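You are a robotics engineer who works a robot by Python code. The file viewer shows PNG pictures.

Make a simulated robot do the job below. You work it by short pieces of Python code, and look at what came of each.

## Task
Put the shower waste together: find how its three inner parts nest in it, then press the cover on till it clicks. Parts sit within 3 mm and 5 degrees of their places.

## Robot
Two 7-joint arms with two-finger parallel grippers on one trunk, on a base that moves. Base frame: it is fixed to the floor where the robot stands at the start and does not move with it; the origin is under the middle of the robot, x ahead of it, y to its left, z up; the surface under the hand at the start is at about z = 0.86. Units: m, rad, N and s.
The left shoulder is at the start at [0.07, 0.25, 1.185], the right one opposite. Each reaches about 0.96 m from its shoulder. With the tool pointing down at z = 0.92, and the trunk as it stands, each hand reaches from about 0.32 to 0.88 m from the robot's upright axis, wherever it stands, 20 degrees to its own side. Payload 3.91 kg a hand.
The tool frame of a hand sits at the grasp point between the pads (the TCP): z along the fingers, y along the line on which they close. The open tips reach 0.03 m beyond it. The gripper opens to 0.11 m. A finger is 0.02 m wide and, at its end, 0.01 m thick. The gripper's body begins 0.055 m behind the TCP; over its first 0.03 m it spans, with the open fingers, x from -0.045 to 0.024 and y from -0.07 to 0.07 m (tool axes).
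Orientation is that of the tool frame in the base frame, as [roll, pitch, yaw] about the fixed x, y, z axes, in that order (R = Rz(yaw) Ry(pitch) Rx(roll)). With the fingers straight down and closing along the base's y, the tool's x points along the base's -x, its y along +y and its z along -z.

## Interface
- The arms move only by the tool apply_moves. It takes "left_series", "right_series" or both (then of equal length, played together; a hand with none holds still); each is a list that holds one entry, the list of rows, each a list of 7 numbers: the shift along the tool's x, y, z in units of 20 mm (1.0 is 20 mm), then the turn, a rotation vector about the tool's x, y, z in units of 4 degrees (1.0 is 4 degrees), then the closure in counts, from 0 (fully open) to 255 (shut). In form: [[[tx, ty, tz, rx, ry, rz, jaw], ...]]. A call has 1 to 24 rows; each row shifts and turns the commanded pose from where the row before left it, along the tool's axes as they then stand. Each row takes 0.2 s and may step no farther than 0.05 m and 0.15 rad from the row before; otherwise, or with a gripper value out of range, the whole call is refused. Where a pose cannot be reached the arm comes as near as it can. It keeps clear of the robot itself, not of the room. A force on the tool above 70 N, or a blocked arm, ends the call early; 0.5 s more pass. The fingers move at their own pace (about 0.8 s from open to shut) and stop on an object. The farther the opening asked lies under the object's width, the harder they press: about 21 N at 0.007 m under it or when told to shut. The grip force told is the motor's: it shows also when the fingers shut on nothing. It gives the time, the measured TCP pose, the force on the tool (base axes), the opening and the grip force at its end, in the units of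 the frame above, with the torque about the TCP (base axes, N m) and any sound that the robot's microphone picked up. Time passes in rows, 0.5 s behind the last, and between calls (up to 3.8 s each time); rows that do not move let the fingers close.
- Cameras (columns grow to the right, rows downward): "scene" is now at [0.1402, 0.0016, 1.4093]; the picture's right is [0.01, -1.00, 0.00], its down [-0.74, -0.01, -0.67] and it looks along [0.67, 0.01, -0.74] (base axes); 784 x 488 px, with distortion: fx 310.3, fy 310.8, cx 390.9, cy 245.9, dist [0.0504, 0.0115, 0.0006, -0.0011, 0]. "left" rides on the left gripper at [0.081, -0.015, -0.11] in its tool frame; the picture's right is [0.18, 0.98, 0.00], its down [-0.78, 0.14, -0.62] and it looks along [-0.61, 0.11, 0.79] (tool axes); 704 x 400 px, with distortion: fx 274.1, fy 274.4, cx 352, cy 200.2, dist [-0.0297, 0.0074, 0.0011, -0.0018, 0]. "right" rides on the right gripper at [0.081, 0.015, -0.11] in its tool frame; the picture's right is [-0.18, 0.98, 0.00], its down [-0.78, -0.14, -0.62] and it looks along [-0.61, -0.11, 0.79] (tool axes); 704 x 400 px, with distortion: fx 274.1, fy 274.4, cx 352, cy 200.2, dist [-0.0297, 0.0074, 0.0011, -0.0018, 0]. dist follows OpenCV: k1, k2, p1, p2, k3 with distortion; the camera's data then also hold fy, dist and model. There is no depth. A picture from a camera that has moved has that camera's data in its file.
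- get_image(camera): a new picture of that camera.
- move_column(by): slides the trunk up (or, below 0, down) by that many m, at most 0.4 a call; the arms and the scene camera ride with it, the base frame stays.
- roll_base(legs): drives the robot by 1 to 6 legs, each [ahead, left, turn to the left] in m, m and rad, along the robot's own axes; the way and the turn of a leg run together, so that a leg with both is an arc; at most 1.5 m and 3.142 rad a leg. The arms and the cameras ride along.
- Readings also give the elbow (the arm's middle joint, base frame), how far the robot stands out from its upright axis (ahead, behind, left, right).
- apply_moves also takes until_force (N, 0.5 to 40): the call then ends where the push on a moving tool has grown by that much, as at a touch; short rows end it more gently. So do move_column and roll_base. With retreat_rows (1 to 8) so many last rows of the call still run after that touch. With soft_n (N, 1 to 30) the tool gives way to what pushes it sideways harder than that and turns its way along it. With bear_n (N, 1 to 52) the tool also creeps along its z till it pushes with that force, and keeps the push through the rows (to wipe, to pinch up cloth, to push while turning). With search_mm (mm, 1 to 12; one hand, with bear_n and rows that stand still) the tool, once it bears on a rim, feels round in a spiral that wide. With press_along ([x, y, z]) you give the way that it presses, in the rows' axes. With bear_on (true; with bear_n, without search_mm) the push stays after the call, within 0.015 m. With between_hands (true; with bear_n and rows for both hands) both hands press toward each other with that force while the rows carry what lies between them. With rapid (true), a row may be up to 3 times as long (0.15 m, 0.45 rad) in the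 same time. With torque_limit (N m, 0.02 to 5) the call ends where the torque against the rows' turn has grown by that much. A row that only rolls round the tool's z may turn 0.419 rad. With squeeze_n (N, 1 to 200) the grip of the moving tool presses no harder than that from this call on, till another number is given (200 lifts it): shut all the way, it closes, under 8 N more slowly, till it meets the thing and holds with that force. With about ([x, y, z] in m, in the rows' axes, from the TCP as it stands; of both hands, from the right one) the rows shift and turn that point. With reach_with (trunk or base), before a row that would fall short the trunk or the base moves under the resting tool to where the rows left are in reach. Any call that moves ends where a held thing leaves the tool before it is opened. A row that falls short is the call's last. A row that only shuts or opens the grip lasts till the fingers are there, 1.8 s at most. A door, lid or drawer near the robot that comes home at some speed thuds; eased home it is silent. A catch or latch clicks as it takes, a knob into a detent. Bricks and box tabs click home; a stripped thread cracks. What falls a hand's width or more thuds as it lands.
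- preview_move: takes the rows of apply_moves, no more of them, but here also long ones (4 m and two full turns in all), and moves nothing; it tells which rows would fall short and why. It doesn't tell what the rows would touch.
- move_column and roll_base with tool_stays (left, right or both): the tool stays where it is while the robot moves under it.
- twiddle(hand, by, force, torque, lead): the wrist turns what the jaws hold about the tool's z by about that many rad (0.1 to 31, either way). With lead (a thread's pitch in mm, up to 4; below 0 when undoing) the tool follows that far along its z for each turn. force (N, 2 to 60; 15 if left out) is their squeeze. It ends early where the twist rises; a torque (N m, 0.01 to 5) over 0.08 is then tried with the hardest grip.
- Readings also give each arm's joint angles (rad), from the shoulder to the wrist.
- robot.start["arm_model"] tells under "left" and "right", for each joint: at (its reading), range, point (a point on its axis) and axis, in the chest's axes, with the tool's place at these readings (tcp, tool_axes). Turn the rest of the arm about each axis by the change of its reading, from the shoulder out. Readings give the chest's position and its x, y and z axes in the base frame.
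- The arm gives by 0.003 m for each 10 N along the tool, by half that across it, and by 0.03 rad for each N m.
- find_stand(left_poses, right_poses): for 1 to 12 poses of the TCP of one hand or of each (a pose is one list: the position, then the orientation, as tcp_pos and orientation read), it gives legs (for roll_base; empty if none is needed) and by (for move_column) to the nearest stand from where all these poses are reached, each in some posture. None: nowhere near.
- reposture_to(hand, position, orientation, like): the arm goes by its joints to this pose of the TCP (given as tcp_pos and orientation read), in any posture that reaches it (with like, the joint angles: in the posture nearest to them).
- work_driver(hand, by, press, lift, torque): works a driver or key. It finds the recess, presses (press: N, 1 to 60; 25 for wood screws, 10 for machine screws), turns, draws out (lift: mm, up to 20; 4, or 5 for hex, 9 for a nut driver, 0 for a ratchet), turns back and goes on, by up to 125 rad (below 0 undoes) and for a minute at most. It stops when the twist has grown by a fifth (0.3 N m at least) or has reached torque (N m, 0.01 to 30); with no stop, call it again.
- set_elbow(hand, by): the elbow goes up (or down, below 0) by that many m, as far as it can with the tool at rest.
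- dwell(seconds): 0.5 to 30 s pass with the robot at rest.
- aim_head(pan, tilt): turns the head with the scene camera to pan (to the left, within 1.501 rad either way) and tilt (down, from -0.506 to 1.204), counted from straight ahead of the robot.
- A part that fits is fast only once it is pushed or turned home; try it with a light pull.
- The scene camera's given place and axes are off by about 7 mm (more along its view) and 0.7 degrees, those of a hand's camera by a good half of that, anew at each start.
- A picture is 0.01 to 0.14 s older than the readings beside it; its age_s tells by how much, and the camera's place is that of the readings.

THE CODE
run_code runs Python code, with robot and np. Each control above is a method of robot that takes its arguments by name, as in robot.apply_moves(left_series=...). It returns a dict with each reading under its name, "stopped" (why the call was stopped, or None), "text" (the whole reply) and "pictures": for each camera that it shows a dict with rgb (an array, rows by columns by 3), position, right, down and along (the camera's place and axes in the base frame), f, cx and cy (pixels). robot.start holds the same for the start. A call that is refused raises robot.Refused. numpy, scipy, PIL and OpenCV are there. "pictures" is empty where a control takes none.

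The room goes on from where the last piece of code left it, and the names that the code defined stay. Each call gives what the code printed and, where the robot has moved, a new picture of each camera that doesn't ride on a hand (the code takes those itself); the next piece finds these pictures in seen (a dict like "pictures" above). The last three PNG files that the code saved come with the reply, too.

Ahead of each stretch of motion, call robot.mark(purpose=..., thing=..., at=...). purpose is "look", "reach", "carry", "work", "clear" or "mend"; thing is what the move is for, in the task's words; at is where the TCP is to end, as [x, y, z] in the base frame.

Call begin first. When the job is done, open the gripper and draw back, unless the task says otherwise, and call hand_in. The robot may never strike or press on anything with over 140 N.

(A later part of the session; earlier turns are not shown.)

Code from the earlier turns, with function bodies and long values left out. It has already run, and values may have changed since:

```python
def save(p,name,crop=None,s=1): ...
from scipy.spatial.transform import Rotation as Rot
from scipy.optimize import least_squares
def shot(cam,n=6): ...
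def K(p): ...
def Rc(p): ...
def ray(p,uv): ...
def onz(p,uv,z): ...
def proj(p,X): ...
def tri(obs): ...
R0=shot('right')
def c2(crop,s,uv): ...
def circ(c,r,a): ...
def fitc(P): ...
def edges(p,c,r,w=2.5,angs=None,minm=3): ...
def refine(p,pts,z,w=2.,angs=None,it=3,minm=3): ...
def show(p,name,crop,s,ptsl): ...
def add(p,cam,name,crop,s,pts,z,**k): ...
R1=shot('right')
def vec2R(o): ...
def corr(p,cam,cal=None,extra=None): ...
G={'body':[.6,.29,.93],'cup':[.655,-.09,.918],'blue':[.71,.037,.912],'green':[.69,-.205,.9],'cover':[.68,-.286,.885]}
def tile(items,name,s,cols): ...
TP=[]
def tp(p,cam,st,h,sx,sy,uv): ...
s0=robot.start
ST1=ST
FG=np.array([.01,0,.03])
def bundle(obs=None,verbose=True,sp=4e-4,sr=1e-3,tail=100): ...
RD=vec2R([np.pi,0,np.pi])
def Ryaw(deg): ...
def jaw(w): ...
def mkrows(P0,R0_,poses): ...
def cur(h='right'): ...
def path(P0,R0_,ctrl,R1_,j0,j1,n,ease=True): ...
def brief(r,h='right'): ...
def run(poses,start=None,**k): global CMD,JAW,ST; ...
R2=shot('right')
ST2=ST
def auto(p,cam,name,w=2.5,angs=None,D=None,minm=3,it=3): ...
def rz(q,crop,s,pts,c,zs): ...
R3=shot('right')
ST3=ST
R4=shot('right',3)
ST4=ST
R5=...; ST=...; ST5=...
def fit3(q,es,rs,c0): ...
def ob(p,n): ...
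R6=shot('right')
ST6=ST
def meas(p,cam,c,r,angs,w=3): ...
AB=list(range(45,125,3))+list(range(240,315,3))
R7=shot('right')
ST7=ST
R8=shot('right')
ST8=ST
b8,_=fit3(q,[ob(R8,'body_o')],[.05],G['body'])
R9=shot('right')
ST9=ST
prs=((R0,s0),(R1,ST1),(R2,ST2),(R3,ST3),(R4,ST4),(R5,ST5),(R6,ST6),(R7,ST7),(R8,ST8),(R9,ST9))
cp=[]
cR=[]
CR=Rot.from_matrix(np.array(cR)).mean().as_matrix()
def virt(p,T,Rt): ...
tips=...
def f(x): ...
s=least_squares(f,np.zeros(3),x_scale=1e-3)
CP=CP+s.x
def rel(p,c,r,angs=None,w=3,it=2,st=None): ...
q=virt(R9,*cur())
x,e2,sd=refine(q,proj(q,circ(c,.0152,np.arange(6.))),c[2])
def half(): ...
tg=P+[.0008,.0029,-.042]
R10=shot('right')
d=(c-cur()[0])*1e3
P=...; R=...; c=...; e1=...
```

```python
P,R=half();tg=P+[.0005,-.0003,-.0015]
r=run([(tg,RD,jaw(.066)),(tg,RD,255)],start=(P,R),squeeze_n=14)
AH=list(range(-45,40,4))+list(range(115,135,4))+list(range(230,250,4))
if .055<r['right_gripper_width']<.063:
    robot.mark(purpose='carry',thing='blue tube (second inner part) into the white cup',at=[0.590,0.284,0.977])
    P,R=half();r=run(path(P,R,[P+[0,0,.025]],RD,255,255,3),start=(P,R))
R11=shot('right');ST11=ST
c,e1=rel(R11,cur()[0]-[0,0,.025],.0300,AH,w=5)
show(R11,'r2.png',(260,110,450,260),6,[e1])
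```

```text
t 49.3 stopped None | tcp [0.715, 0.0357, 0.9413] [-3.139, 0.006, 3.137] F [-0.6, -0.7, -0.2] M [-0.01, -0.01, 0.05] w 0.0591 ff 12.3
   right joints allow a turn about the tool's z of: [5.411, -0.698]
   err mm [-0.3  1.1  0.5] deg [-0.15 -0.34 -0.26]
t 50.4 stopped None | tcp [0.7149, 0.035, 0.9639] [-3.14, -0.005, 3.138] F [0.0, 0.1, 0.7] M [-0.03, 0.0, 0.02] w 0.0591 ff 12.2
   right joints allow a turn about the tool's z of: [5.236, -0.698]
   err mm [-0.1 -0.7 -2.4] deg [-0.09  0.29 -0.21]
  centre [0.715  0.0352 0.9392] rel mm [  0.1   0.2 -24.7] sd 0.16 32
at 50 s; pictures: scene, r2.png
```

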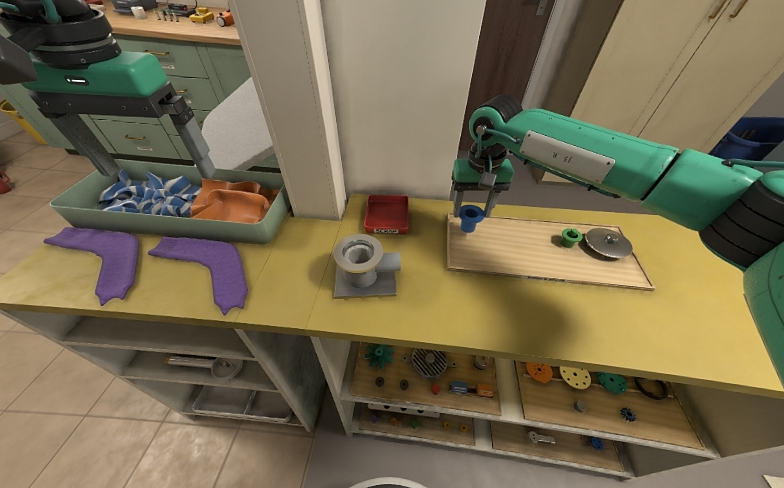

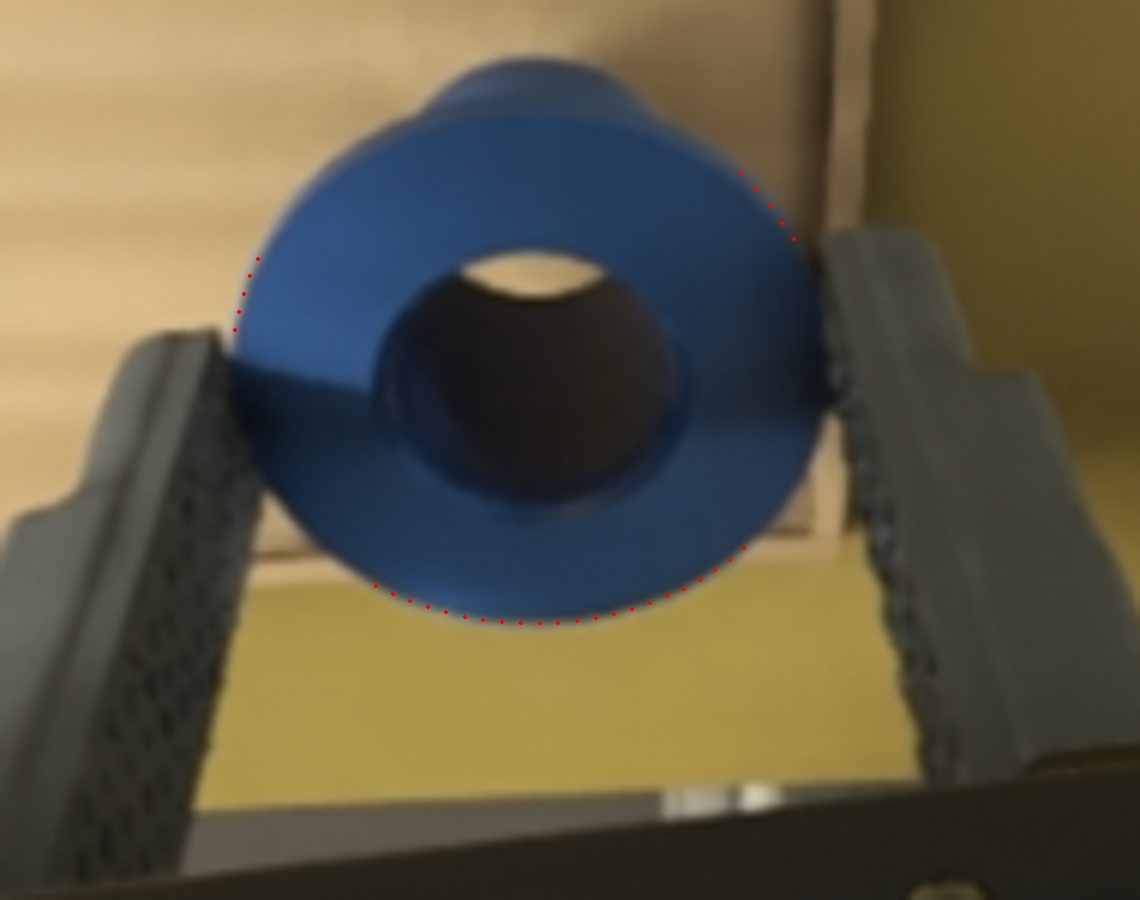

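```python
P,R=half()
ps=path(P,R,[[.70,.05,1.055],[.61,.22,1.055],[.590,.2838,1.032]],RD,255,255,12)
r=run(ps,start=(P,R))
R12=shot('right');ST12=ST
ch,e1=rel(R12,cur()[0]-[0,0,.025],.0300,AH,w=3)
cb,e2=rel(R12,G['body'],.05,list(range(85,125,3))+list(range(240,290,3))+list(range(150,212,4)),w=3)
show(R12,'r.png',(250,50,450,230),6,[e1,e2])
```

```text
t 53.2 stopped None | tcp [0.5904, 0.2845, 1.0333] [3.141, -0.005, -3.139] F [1.0, -0.2, -0.5] M [0.0, -0.03, 0.02] w 0.0591 ff 12.5
   right joints allow a turn about the tool's z of: [4.712, -1.222]
   err mm [0.4 0.7 1.3] deg [0.03 0.29 0.15]
  centre [0.59   0.2849 1.0094] rel mm [ -0.4   0.4 -23.9] sd 0.34 32
  centre [0.5921 0.2845 0.9441] rel mm [  1.7  -0.  -89.2] sd 0.18 45
at 53 s; pictures: scene, r.png
```

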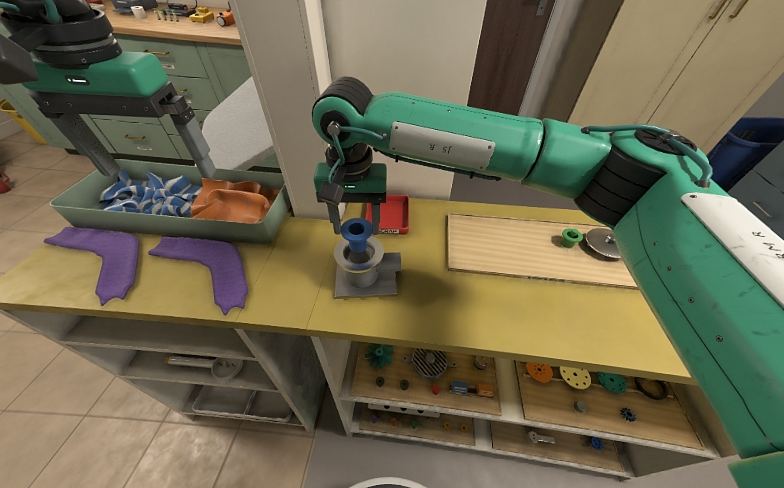

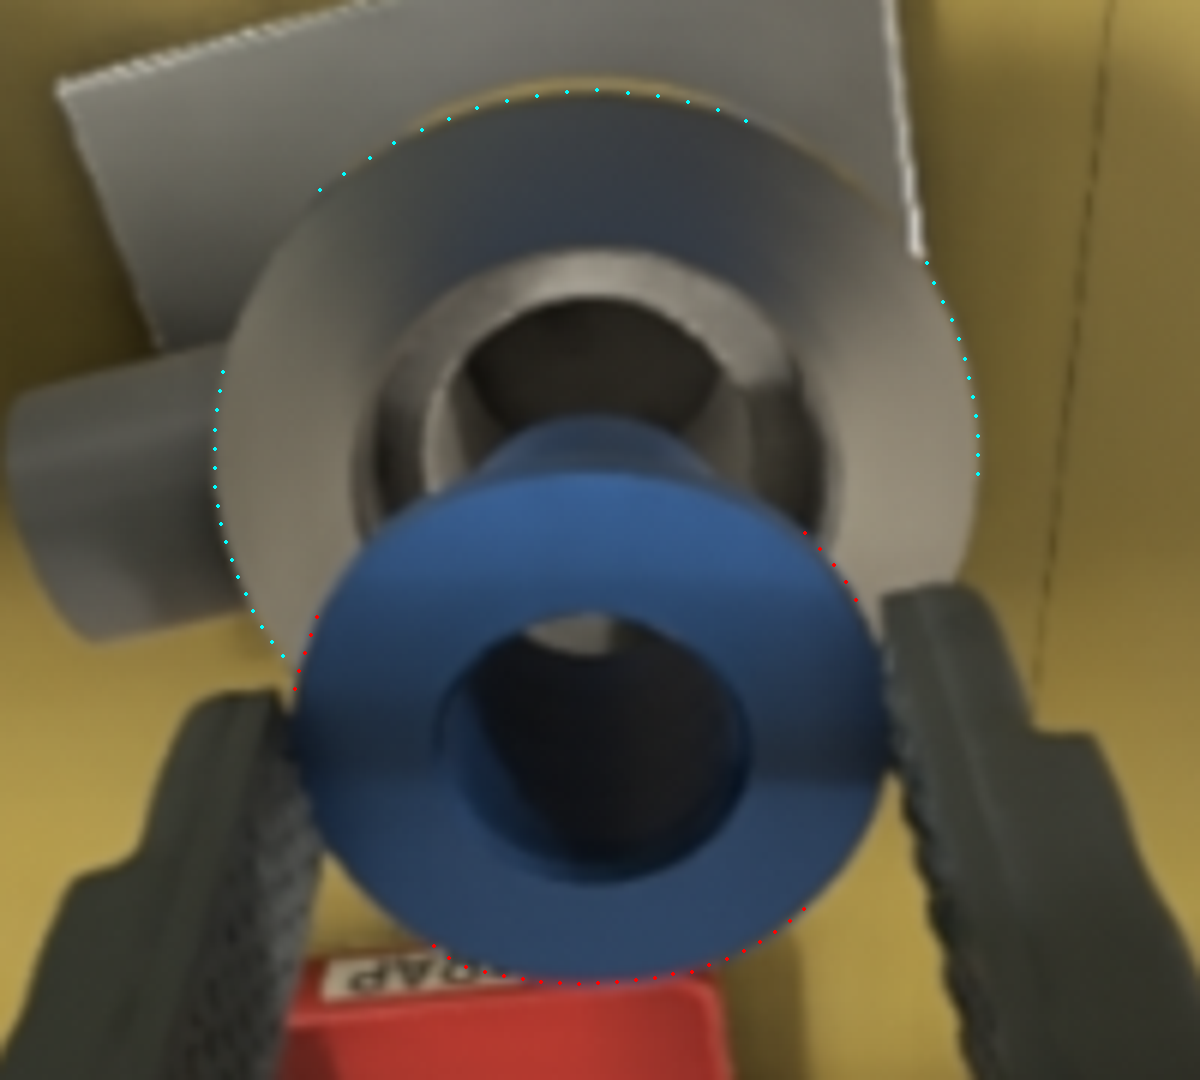

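```python
P,R=half();tg=P+[.0012,-.0003,-.0545]
r=run(path(P,R,[[tg[0],tg[1],P[2]-.02],tg],RD,255,255,6),start=(P,R))
R13=shot('right');L13=shot('left');ST13=ST
ch,e1=rel(R13,cur()[0]-[0,0,.025],.0300,AH,w=3)
AB2=list(range(40,72,3))+list(range(110,125,3))+list(range(238,258,3))+list(range(295,320,3))+list(range(150,212,4))+list(range(-40,40,4))
cb,e2=rel(R13,G['body'],.05,AB2,w=4)
show(R13,'r.png',(250,80,450,270),6,[e1,e2]);save(L13,'l.png',(90,30,230,150),7)
```

```text
t 54.7 stopped None | tcp [0.5927, 0.2834, 0.9804] [3.14, 0.003, -3.139] F [0.0, -0.1, 0.0] M [-0.01, 0.01, -0.02] w 0.0591 ff 12.6
   right joints allow a turn about the tool's z of: [4.887, -1.222]
   err mm [ 1.1 -0.8  1.6] deg [ 0.09 -0.17  0.15]
  centre [0.5921 0.2839 0.9572] rel mm [ -0.6   0.5 -23.2] sd 0.2 32
  centre [0.5924 0.2836 0.9433] rel mm [ -0.3   0.2 -37.1] sd 0.32 56
at 55 s; pictures: scene, r.png, l.png
```

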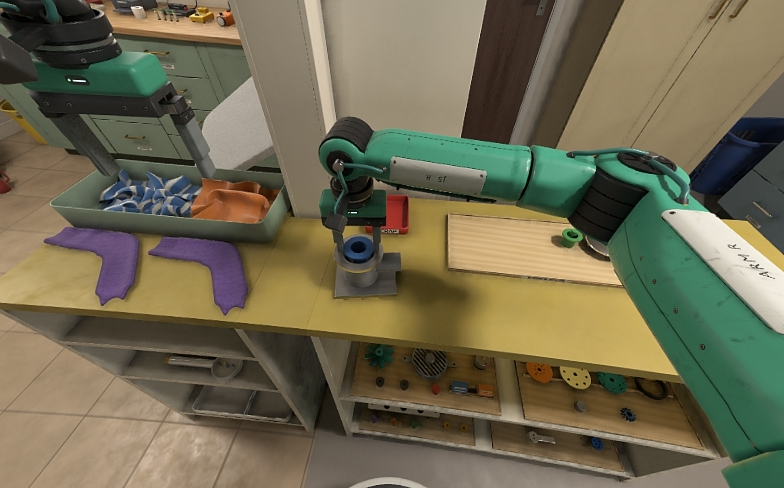

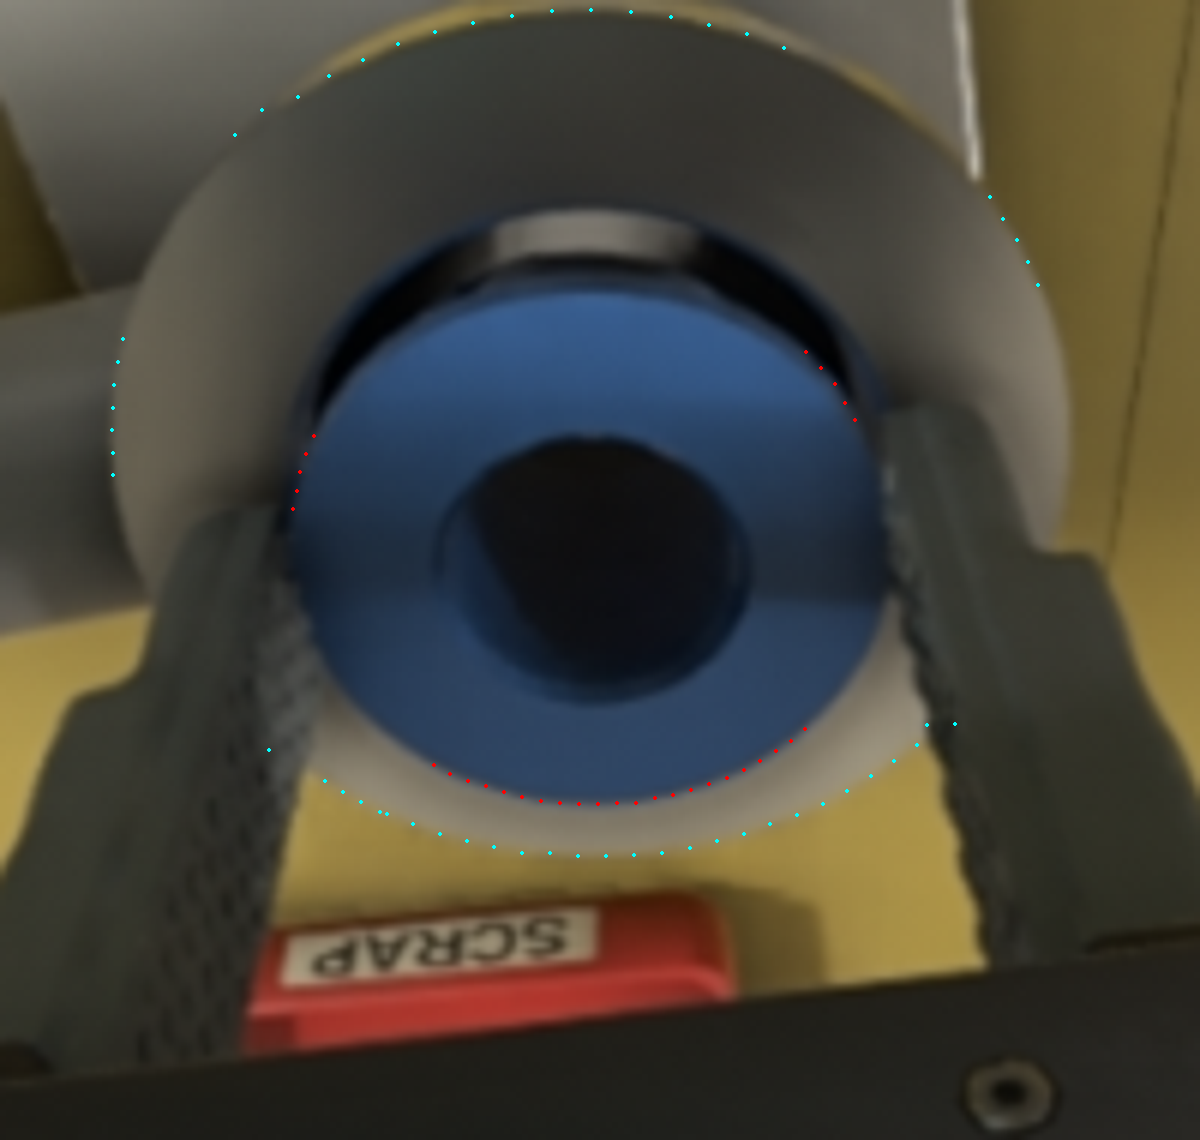

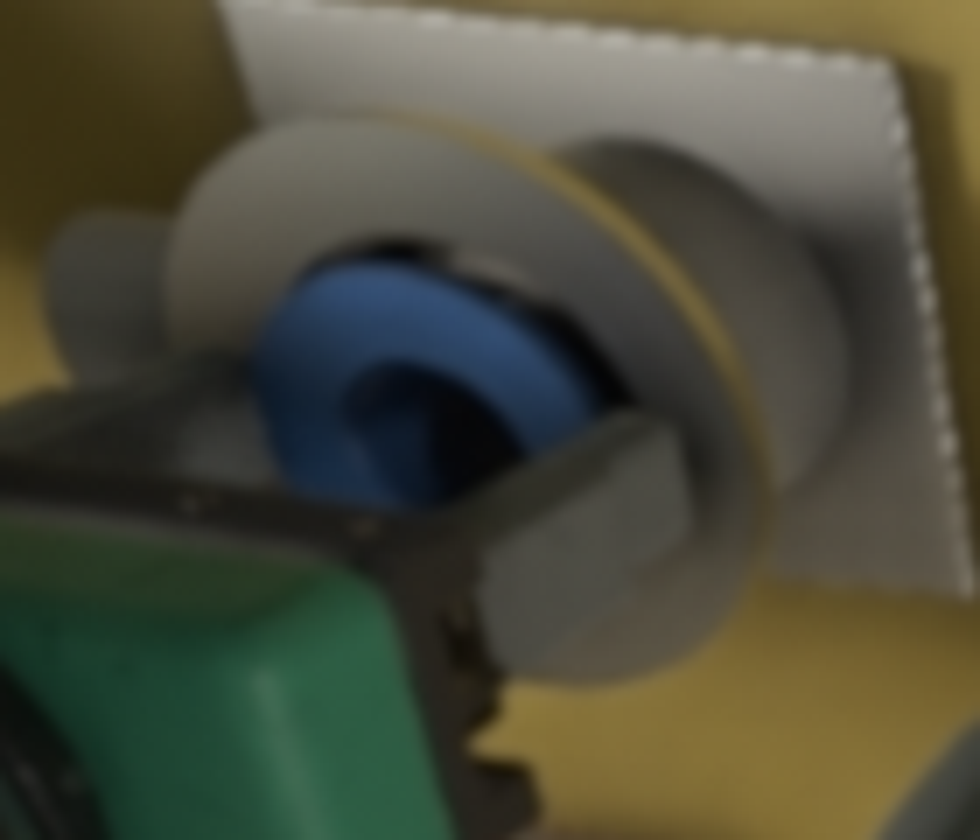

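```python
P,R=half();tg=P+[-.0004,-.0001,-.0054]
r=run(path(P,R,[tg],RD,255,255,3),start=(P,R),until_force=4)
R14=shot('right');cb,e2=rel(R14,G['body'],.05,AB2,w=4);d=(cb-cur()[0])*1e3
if abs(d[0])<1.2 and abs(d[1]-.3)<1.0:
    P,R=cur();robot.mark(purpose='clear',thing='blue tube (second inner part)',at=[float(P[0]),float(P[1]),1.0])
    j=jaw(.068)
    r=run([(P,R,j)]+path(P,R,[P+[0,0,.025]],R,j,j,3))
R15=shot('right');L15=shot('left');ST15=ST
save(R15,'r.png',(250,60,450,250),6);save(L15,'l.png',(90,30,230,150),7)
```

```text
t 55.7 stopped None | tcp [0.592, 0.2845, 0.9752] [3.141, 0.005, 3.139] F [-0.6, 0.1, 1.6] M [0.07, 0.01, -0.04] w 0.0591 ff 11.9
   right joints allow a turn about the tool's z of: [4.887, -1.222]
   err mm [-0.3  1.2  0.2] deg [ 0.03 -0.29 -0.15]
  centre [0.5918 0.2848 0.9442] rel mm [ -0.2   0.3 -31. ] sd 0.37 56
t 57.1 stopped None | tcp [0.5906, 0.2844, 0.9986] [-3.14, 0.003, 3.14] F [0.1, 0.1, 0.3] M [-0.01, -0.01, 0.01] w 0.0683 ff 0.0
   right joints allow a turn about the tool's z of: [4.887, -1.222]
   err mm [-1.4 -0.1 -1.6] deg [-0.12  0.11  0.06]
at 57 s; pictures: scene, r.png, l.png
```

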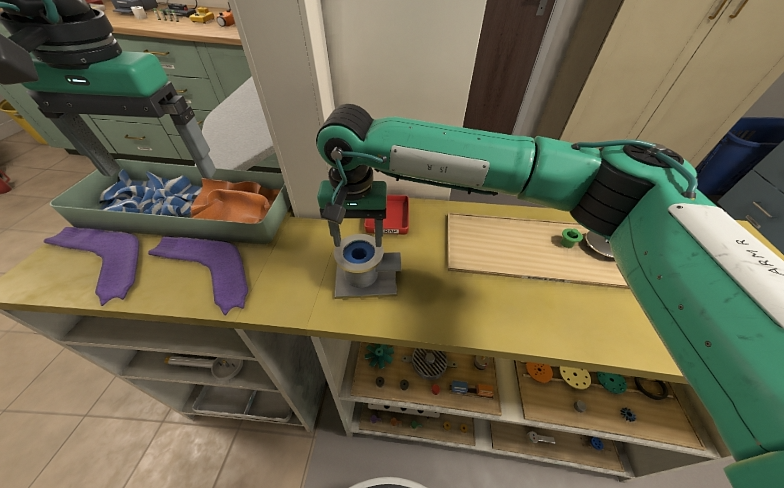

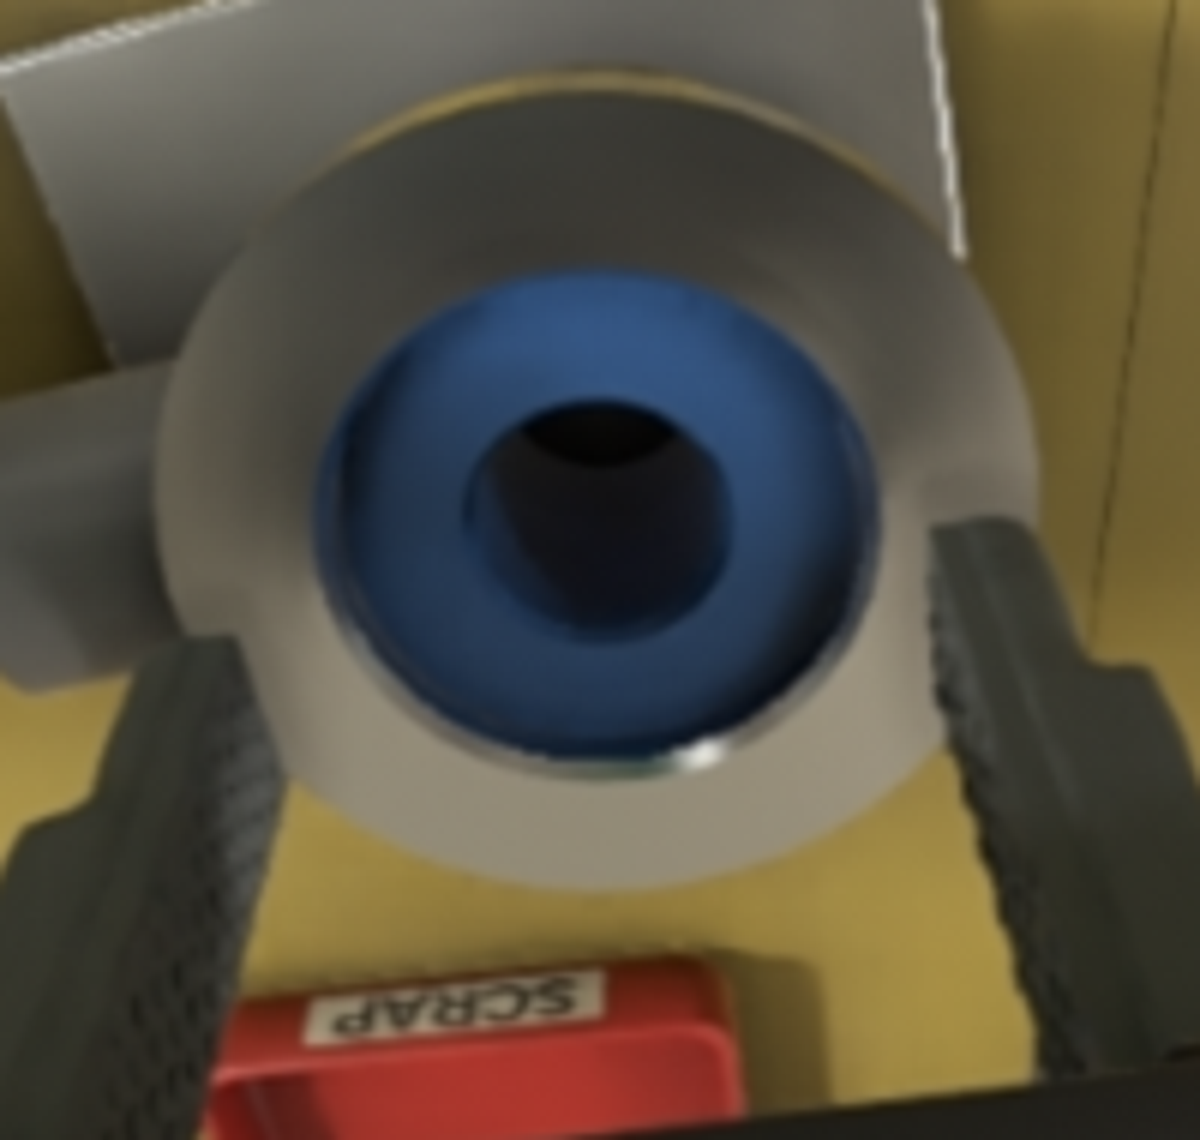

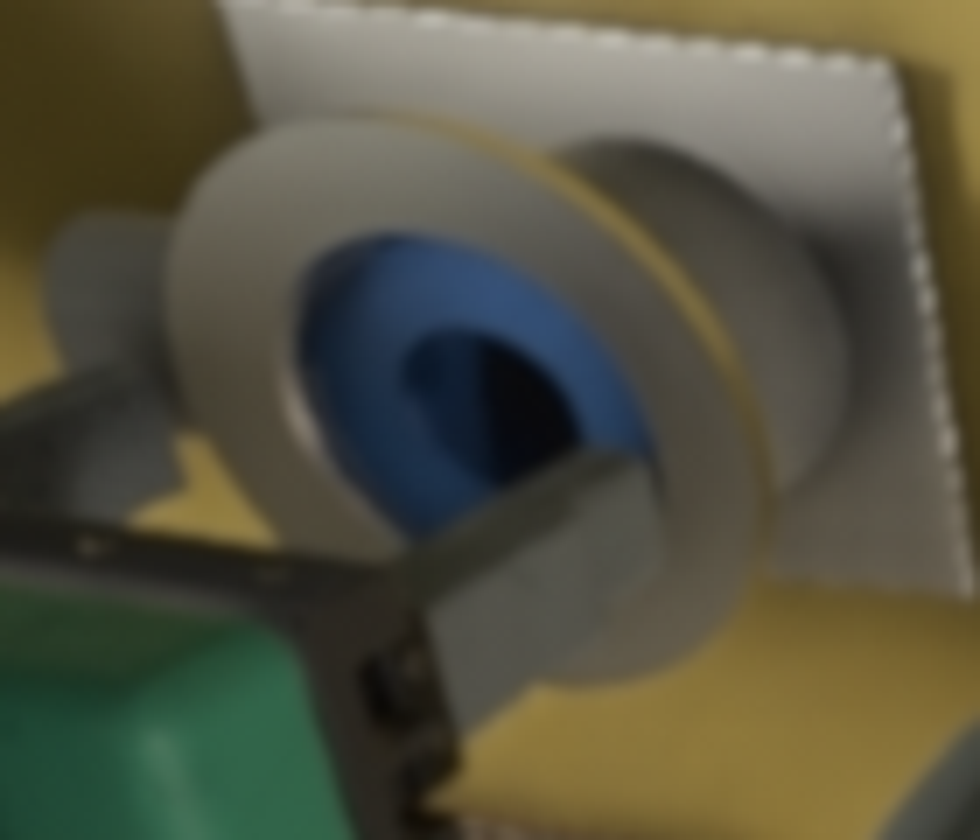

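```python
S15=shot('scene')
cb,e2=rel(R15,G['body'],.05,list(range(100,125,3))+list(range(238,285,3))+list(range(150,212,4))+list(range(-45,50,4)),w=4)
q=virt(R15,*cur())
hp=[c2((250,60),6,u) for u in[(600,396),(462,520),(735,520),(600,647),(500,435),(700,440),(700,607)]]
x,eh,sd=refine(q,hp,cb[2]-.008,w=1.5);print(x,sd)
for dz in(.003,.005,.007,.009,.011):
    x,_=fitc(onz(q,eh,cb[2]-dz));print(dz,np.round((x[:2]-cb[:2])*1e3,1),round(x[2]*2e3,1))
ql=corr(L15,'left');e=edges(ql,G['body'],.05,2.5,list(range(200,330,5))+list(range(50,70,5)));bl,_=fitc(onz(ql,e,G['body'][2]));print(bl)
x,el,sd=refine(ql,[c2((90,30),7,u) for u in[(404,372),(455,328),(540,365),(580,430),(450,465)]],.938,w=1.5,angs=range(130,345,5))
for dz in(.003,.005,.007,.009,.011):
    x,_=fitc(onz(ql,el,G['body'][2]-dz));print(dz,np.round((x[:2]-bl[:2])*1e3,1),round(x[2]*2e3,1))
qq=dict(R15);qq['rgb']=np.clip(255*(R15['rgb']/170)**.6,0,255)
show(qq,'r.png',(295,95,405,200),10,[eh,proj(q,circ(cb-[0,0,.0105],.03,np.arange(-1.8,1.8,.1))),proj(q,circ(cb-[0,0,.005],.03,np.arange(-1.8,1.8,.1)))])
show(L15,'l.png',(90,30,230,150),7,[el,e]);save(S15,'s.png',(320,225,410,305),10)
```

```text
centre [0.5911 0.2848 0.9442] rel mm [  0.5   0.4 -54.4] sd 0.2 62
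[0.59192088 0.28453804 0.01601399] 0.0001213856187762761
0.003 [-1.7  0.2] 31.1
0.005 [-0.7  0. ] 31.5
0.007 [ 0.3 -0.2] 31.9
0.009 [ 1.3 -0.4] 32.2
0.011 [ 2.3 -0.6] 32.6
[0.59171612 0.28205747 0.04996111]
0.003 [-2.5  1.8] 27.8
0.005 [-1.8  0.6] 28.0
0.007 [-1.  -0.7] 28.1
0.009 [-0.3 -1.9] 28.3
0.011 [ 0.5 -3.2] 28.4
at 57 s; pictures: r.png, l.png, s.png
```

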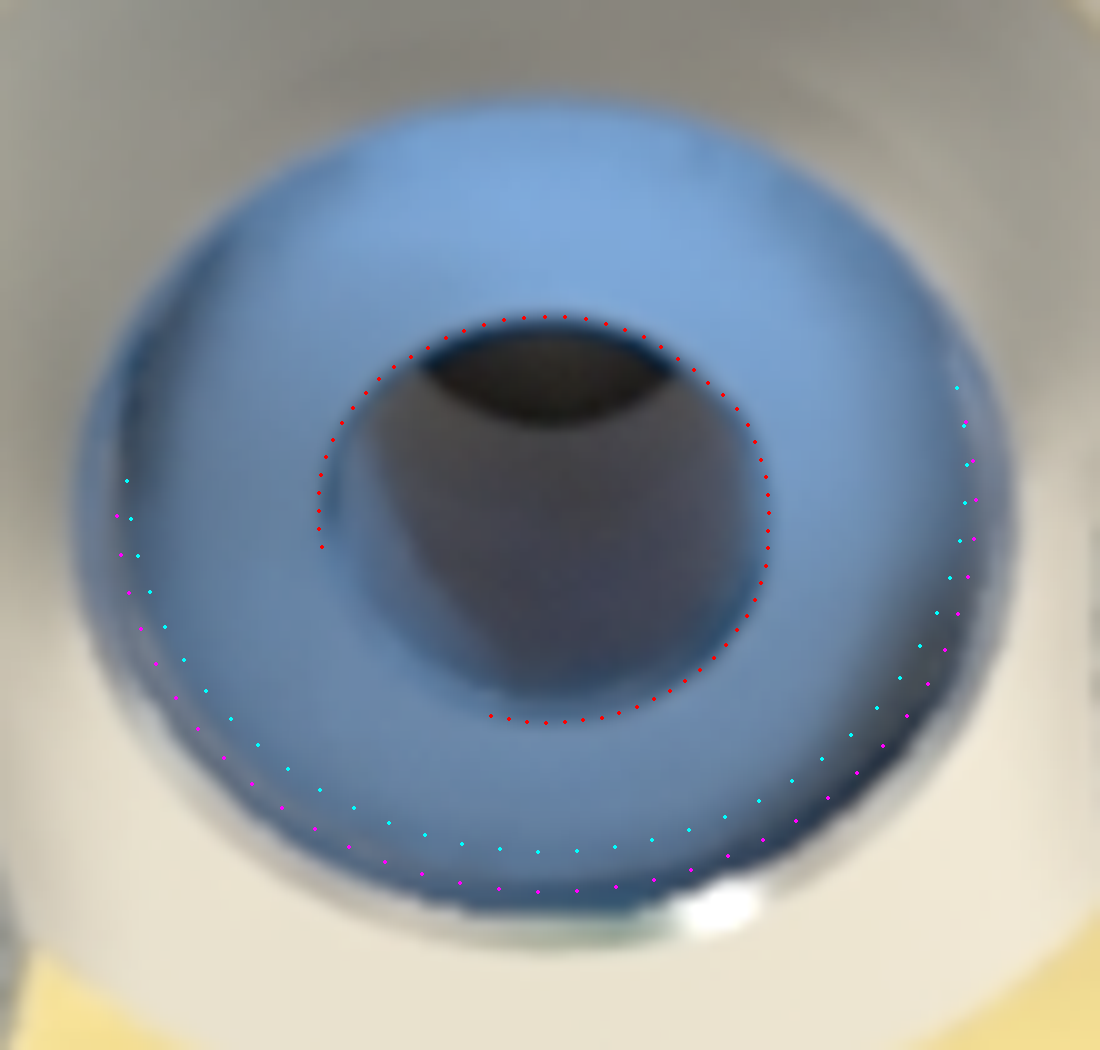

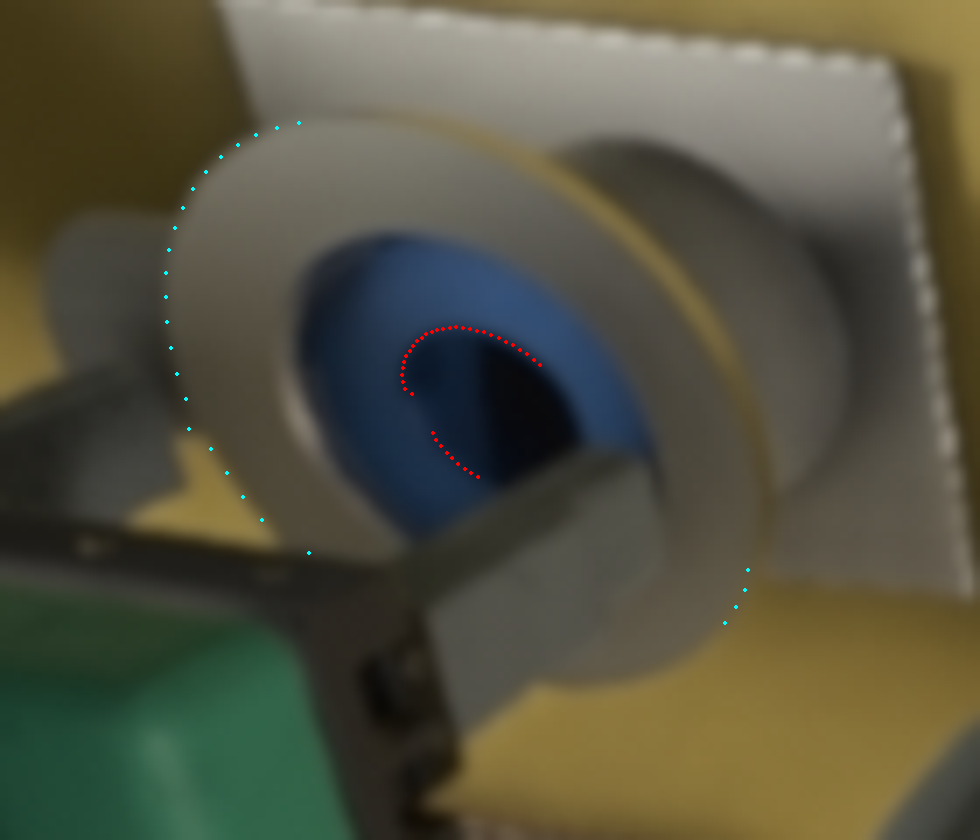

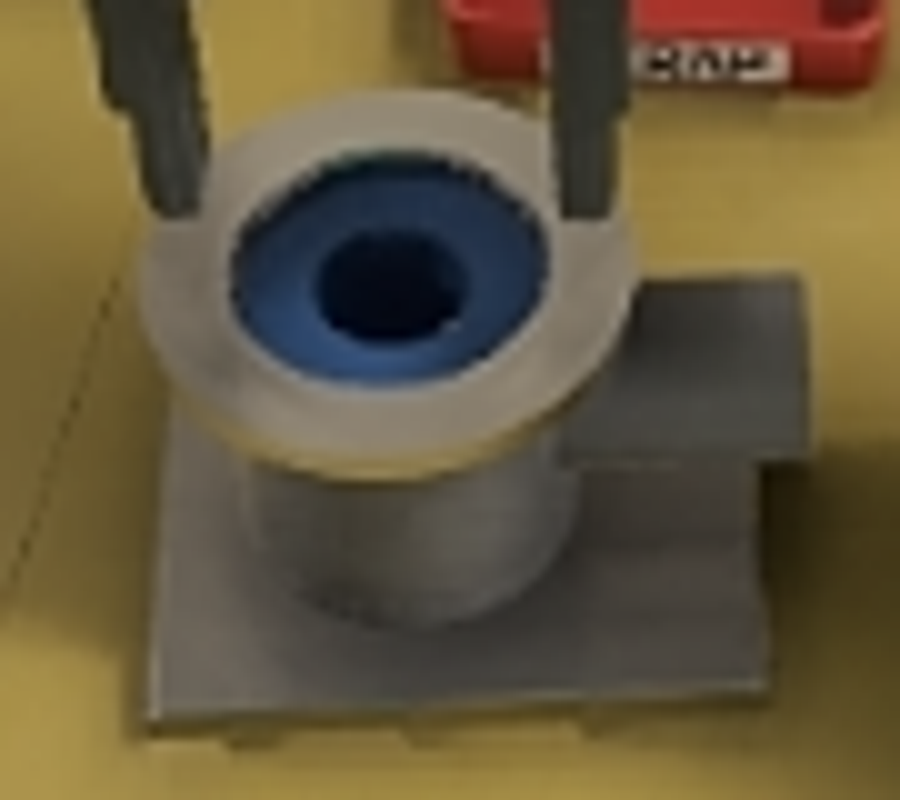

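```python
cb7,e=rel(R7,G['body'],.05,list(range(50,125,3))+list(range(238,310,3))+list(range(150,212,4)),w=5,st=ST7)
q7=virt(R7,np.array(ST7['right_tcp_pos']),vec2R(ST7['right_orientation']))
print('held cup in R7',np.round((fit3(q7,[ob(R5,'hcup_o')],[.030],cb7-[0,0,.012])[0]-cb7)*1e3,1))
cb8,e=rel(R8,G['body'],.05,list(range(50,125,3))+list(range(238,310,3))+list(range(150,212,4))+[-3,-1,1,3],w=5,st=ST8)
q8=virt(R8,np.array(ST8['right_tcp_pos']),vec2R(ST8['right_orientation']))
print('cup inner near / far / outer far');rz(q8,(260,60),6,[(535,330),(530,657),(530,718)],cb8,cb8[2]-np.array([.009,.010,.011,.012,.013]))
q5=virt(R5,np.array(ST5['right_tcp_pos']),vec2R(ST5['right_orientation']));h5=fit3(q5,[ob(R5,'hcup_o')],[.030],G['hcup'])[0]
print('same edges on held cup');rz(q5,(230,30),5,[(595,609),(595,938),(595,982)],h5,[h5[2]])
q13=virt(R13,np.array(ST13['right_tcp_pos']),vec2R(ST13['right_orientation']))
ch,e=rel(R13,np.array(ST13['right_tcp_pos'])-[0,0,.024],.03,AH+list(range(150,210,4)),w=2,st=ST13)
print('blue flange lower edge');rz(q13,(250,80),6,[(590,271)],ch,ch[2]-np.array([.003,.004,.005,.006]))
print('blue hole edges held');rz(q13,(250,80),6,[(592,435),(595,704),(434,570),(751,570)],ch,[ch[2]])
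print('blue hole edges seated');rz(q,(250,60),6,[(600,396),(600,647),(462,520),(735,520)],cb,cb[2]-np.array([.006,.007,.008]))
print('blue lower end held');rz(virt(R11,np.array(ST11['right_tcp_pos']),vec2R(ST11['right_orientation'])),(260,110),6,[(535,298)],np.array(ST11['right_tcp_pos'])+ch-ST13['right_tcp_pos'],[.9639-.024-.045])
print('blue lower end seated');rz(q,(250,60),6,[(602,466)],cb,[cb[2]-.007-.045])
tile([(R13,(310,110,390,150)),(R11,(310,110,390,150)),(R6,(310,120,390,160))],'t.png',10,1)
```

```text
centre [0.5916 0.2852 0.9449] rel mm [ 1.8  0.4 -1.5] sd 0.21 63
held cup in R7 [ -1.   -0.1 -11.3]
  centre [0.5908 0.2849 0.9447] rel mm [  1.8   0.4 -55.8] sd 0.23 65
cup inner near / far / outer far
  z 0.9357354267091769 [23.9 18.4 27.6]
  z 0.9347354267091769 [23.6 19.  28.3]
  z 0.9337354267091769 [23.2 19.6 28.9]
  z 0.9327354267091769 [22.8 20.2 29.6]
  z 0.9317354267091769 [22.5 20.8 30.3]
same edges on held cup
  z 1.0213851179801854 [22.6 22.5 30. ]
  centre [0.593  0.2836 0.9561] rel mm [  0.3   0.2 -24.3] sd 0.21 43
blue flange lower edge
  z 0.9531015722431074 [30.6]
  z 0.9521015722431074 [30.2]
  z 0.9511015722431074 [29.8]
  z 0.9501015722431074 [29.4]
blue hole edges held
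  z 0.9561015722431074 [15.7 16.1 15.8 15.8]
blue hole edges seated
  z 0.9381563453753694 [16.4 16.1 15.9 16.1]
  z 0.9371563453753694 [16.  16.7 16.  16.1]
  z 0.9361563453753694 [15.5 17.3 16.1 16.2]
blue lower end held
  z 0.8948999999999999 [13.6]
blue lower end seated
  z 0.8921563453753694 [13.5]
at 57 s; pictures: t.png
```

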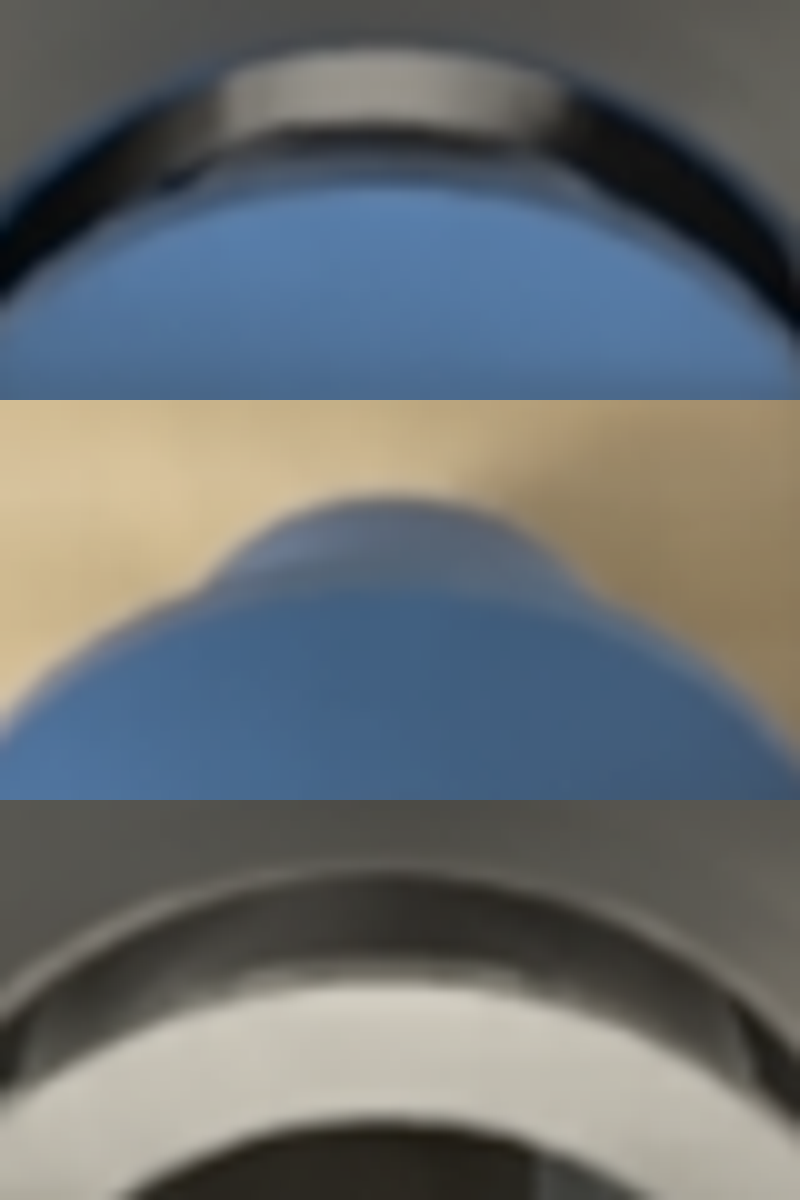

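```python
robot.mark(purpose='reach',thing='green basket (third inner part)',at=[0.688,-0.198,0.932])
P,R=half()
r=run(path(P,R,[[.6,.25,1.035],[.68,-.16,1.035],[.688,-.198,.98]],RD,JAW,jaw(.034),14),start=(P,R))
R16=shot('right');S16=shot('scene');ST16=ST
cg,e1=rel(R16,G['green'],.0209,list(range(-115,120,5)),w=5)
show(R16,'r.png',(150,90,420,240),5.5,[e1])
```

```text
t 61.0 stopped None | tcp [0.6881, -0.2003, 0.9806] [-3.141, -0.005, -3.14] F [-0.5, 0.2, 0.4] M [-0.01, 0.01, 0.01] w 0.0333 ff 0.1
   right joints allow a turn about the tool's z of: [5.585, -0.175]
   err mm [ 0.1 -2.3  0.6] deg [-0.03  0.29  0.09]
  centre [ 0.6895 -0.1998  0.9002] rel mm [  1.4   0.5 -80.4] sd 0.31 47
at 61 s; pictures: scene, r.png
```

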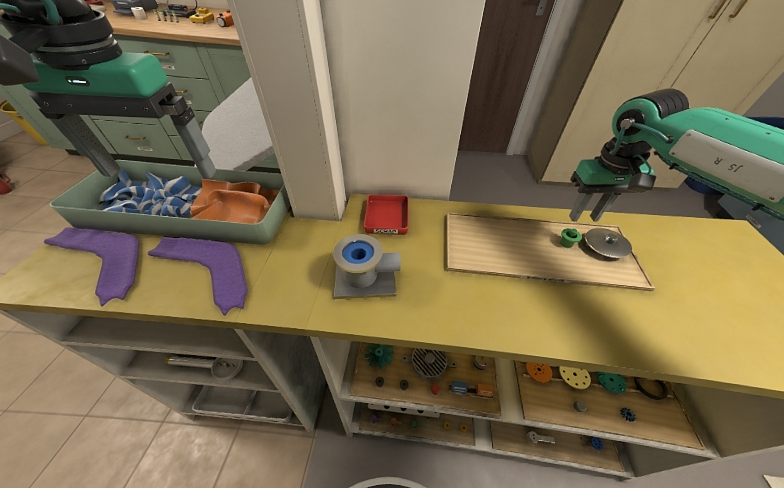

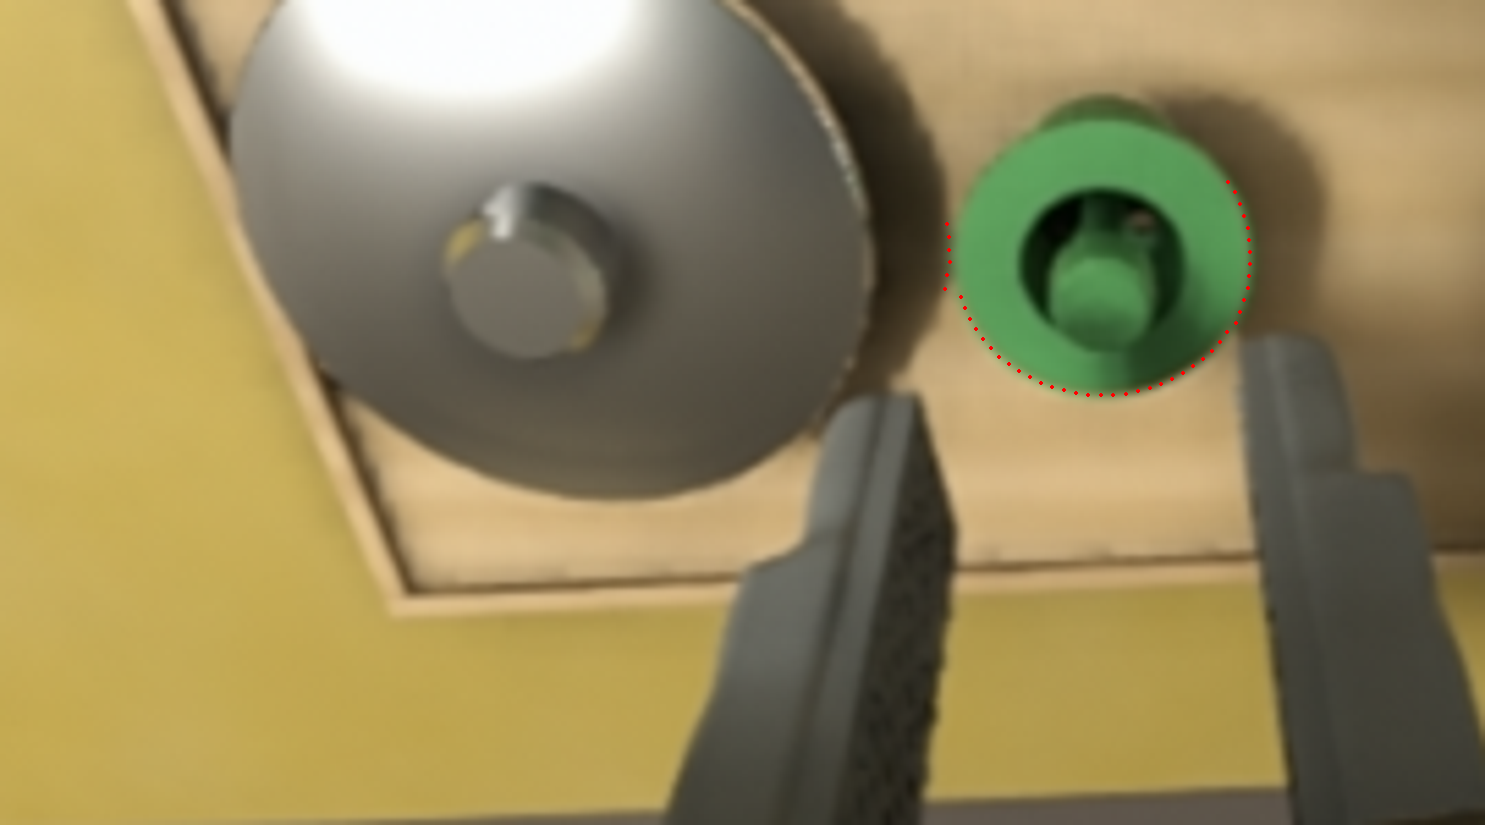

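```python
q=virt(R16,*cur())
print('pin');rz(q,(150,90),5.5,[(1100,257),(1049,303),(1150,303),(1100,352)],cg,cg[2]+np.array([.01,.012,.014,.016]))
cc,e=rel(R16,G['cover'],.0465,list(range(-110,35,4))+list(range(70,110,4)),w=4)
print('knob top');rz(q,(150,90),5.5,[(445,275),(470,330),(530,358),(585,345),(608,300)],cc,cc[2]+np.array([.014,.016,.018,.02,.022]))
print('knob base');rz(q,(150,90),5.5,[(490,195),(530,182),(580,200),(620,250)],cc,cc[2]+np.array([.002,.004,.006,.008]))
P,R=half();tg=P+[.0012,.0006,-.0484]
r=run(path(P,R,[[tg[0],tg[1],P[2]-.02],tg],RD,JAW,jaw(.024),5),start=(P,R))
R17=shot('right');ST17=ST
AG=list(range(130,235,4))+list(range(-30,22,4))
c,e1=rel(R17,cur()[0]-[0,0,.032],.0209,AG,w=4)
show(R17,'r.png',(280,110,420,230),7,[e1])
d=(c-cur()[0])*1e3
if abs(d[0])<2.5 and abs(d[1])<2.5 and -34.5<d[2]<-30 and np.linalg.norm(r['right_wrist_force'])<3:
    P,R=cur();r=run([(P,R,255)],squeeze_n=18)
    if .009<r['right_gripper_width']<.017:
        robot.mark(purpose='carry',thing='green basket (third inner part) into the blue tube',at=[0.591,0.284,0.974])
        P,R=half();r=run(path(P,R,[P+[0,0,.025]],RD,255,255,3),start=(P,R))
    R18=shot('right');ST18=ST
    c,e1=rel(R18,cur()[0]-[0,0,.032],.0209,list(range(130,235,4))+list(range(-15,8,4)),w=4)
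    show(R18,'r2.png',(280,110,420,230),7,[e1])
```

```text
pin
  z 0.9101824111101685 [5.4 7.  6.7 8.5]
  z 0.9121824111101685 [6.3 6.8 6.6 7.5]
  z 0.9141824111101685 [7.3 6.8 6.6 6.4]
  z 0.9161824111101685 [8.2 6.9 6.7 5.4]
  centre [ 0.6782 -0.2794  0.8862] rel mm [ -9.9 -79.1 -94.4] sd 0.18 44
knob top
  z 0.9002327807894107 [11.5 12.9 12.7 11.9 11.1]
  z 0.9022327807894107 [10.7 11.5 11.5 11.4 11.6]
  z 0.9042327807894107 [ 9.9 10.2 10.3 11.1 12.2]
  z 0.9062327807894107 [ 9.3  8.8  9.2 10.9 12.8]
  z 0.9082327807894107 [ 8.9  7.5  8.2 10.9 13.6]
knob base
  z 0.8882327807894107 [10.6  9.4  8.5  9.7]
  z 0.8902327807894107 [10.6 10.2  9.6 10.3]
  z 0.8922327807894107 [10.7 11.  10.7 11. ]
  z 0.8942327807894107 [11.  11.8 11.8 11.8]
t 62.7 stopped None | tcp [0.6898, -0.1988, 0.9319] [-3.14, 0.002, 3.142] F [0.4, 0.7, 0.3] M [0.03, -0.03, 0.02] w 0.023 ff 0.1
   right joints allow a turn about the tool's z of: [5.585, -0.175]
   err mm [ 0.5  0.9 -0.3] deg [-0.09 -0.11  0.02]
  centre [ 0.6906 -0.201   0.8987] rel mm [  0.8  -2.2 -33.2] sd 0.32 38
t 63.2 stopped None | tcp [0.69, -0.1991, 0.9321] [-3.14, 0.0, 3.142] F [0.1, 0.2, 0.7] M [-0.01, 0.0, 0.03] w 0.0129 ff 13.4
   left_mean force: [0.17, 0.21, 0.18]
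   right_mean force: [0.11, -0.14, 0.34]
   right joints allow a turn about the tool's z of: [5.585, -0.175]
   err mm [ 0.2 -0.3  0.2] deg [-0.    0.11 -0.  ]
t 64.2 stopped None | tcp [0.6891, -0.1998, 0.9562] [-3.14, 0.0, 3.142] F [-0.3, 0.5, 0.1] M [0.0, 0.03, 0.02] w 0.0129 ff 15.1
   right joints allow a turn about the tool's z of: [5.585, -0.175]
   err mm [-0.9 -0.7 -0.9] deg [-0.09 -0.    0.02]
  centre [ 0.69   -0.2004  0.9227] rel mm [  0.9  -0.6 -33.5] sd 0.35 31
at 64 s; pictures: scene, r.png, r2.png
```

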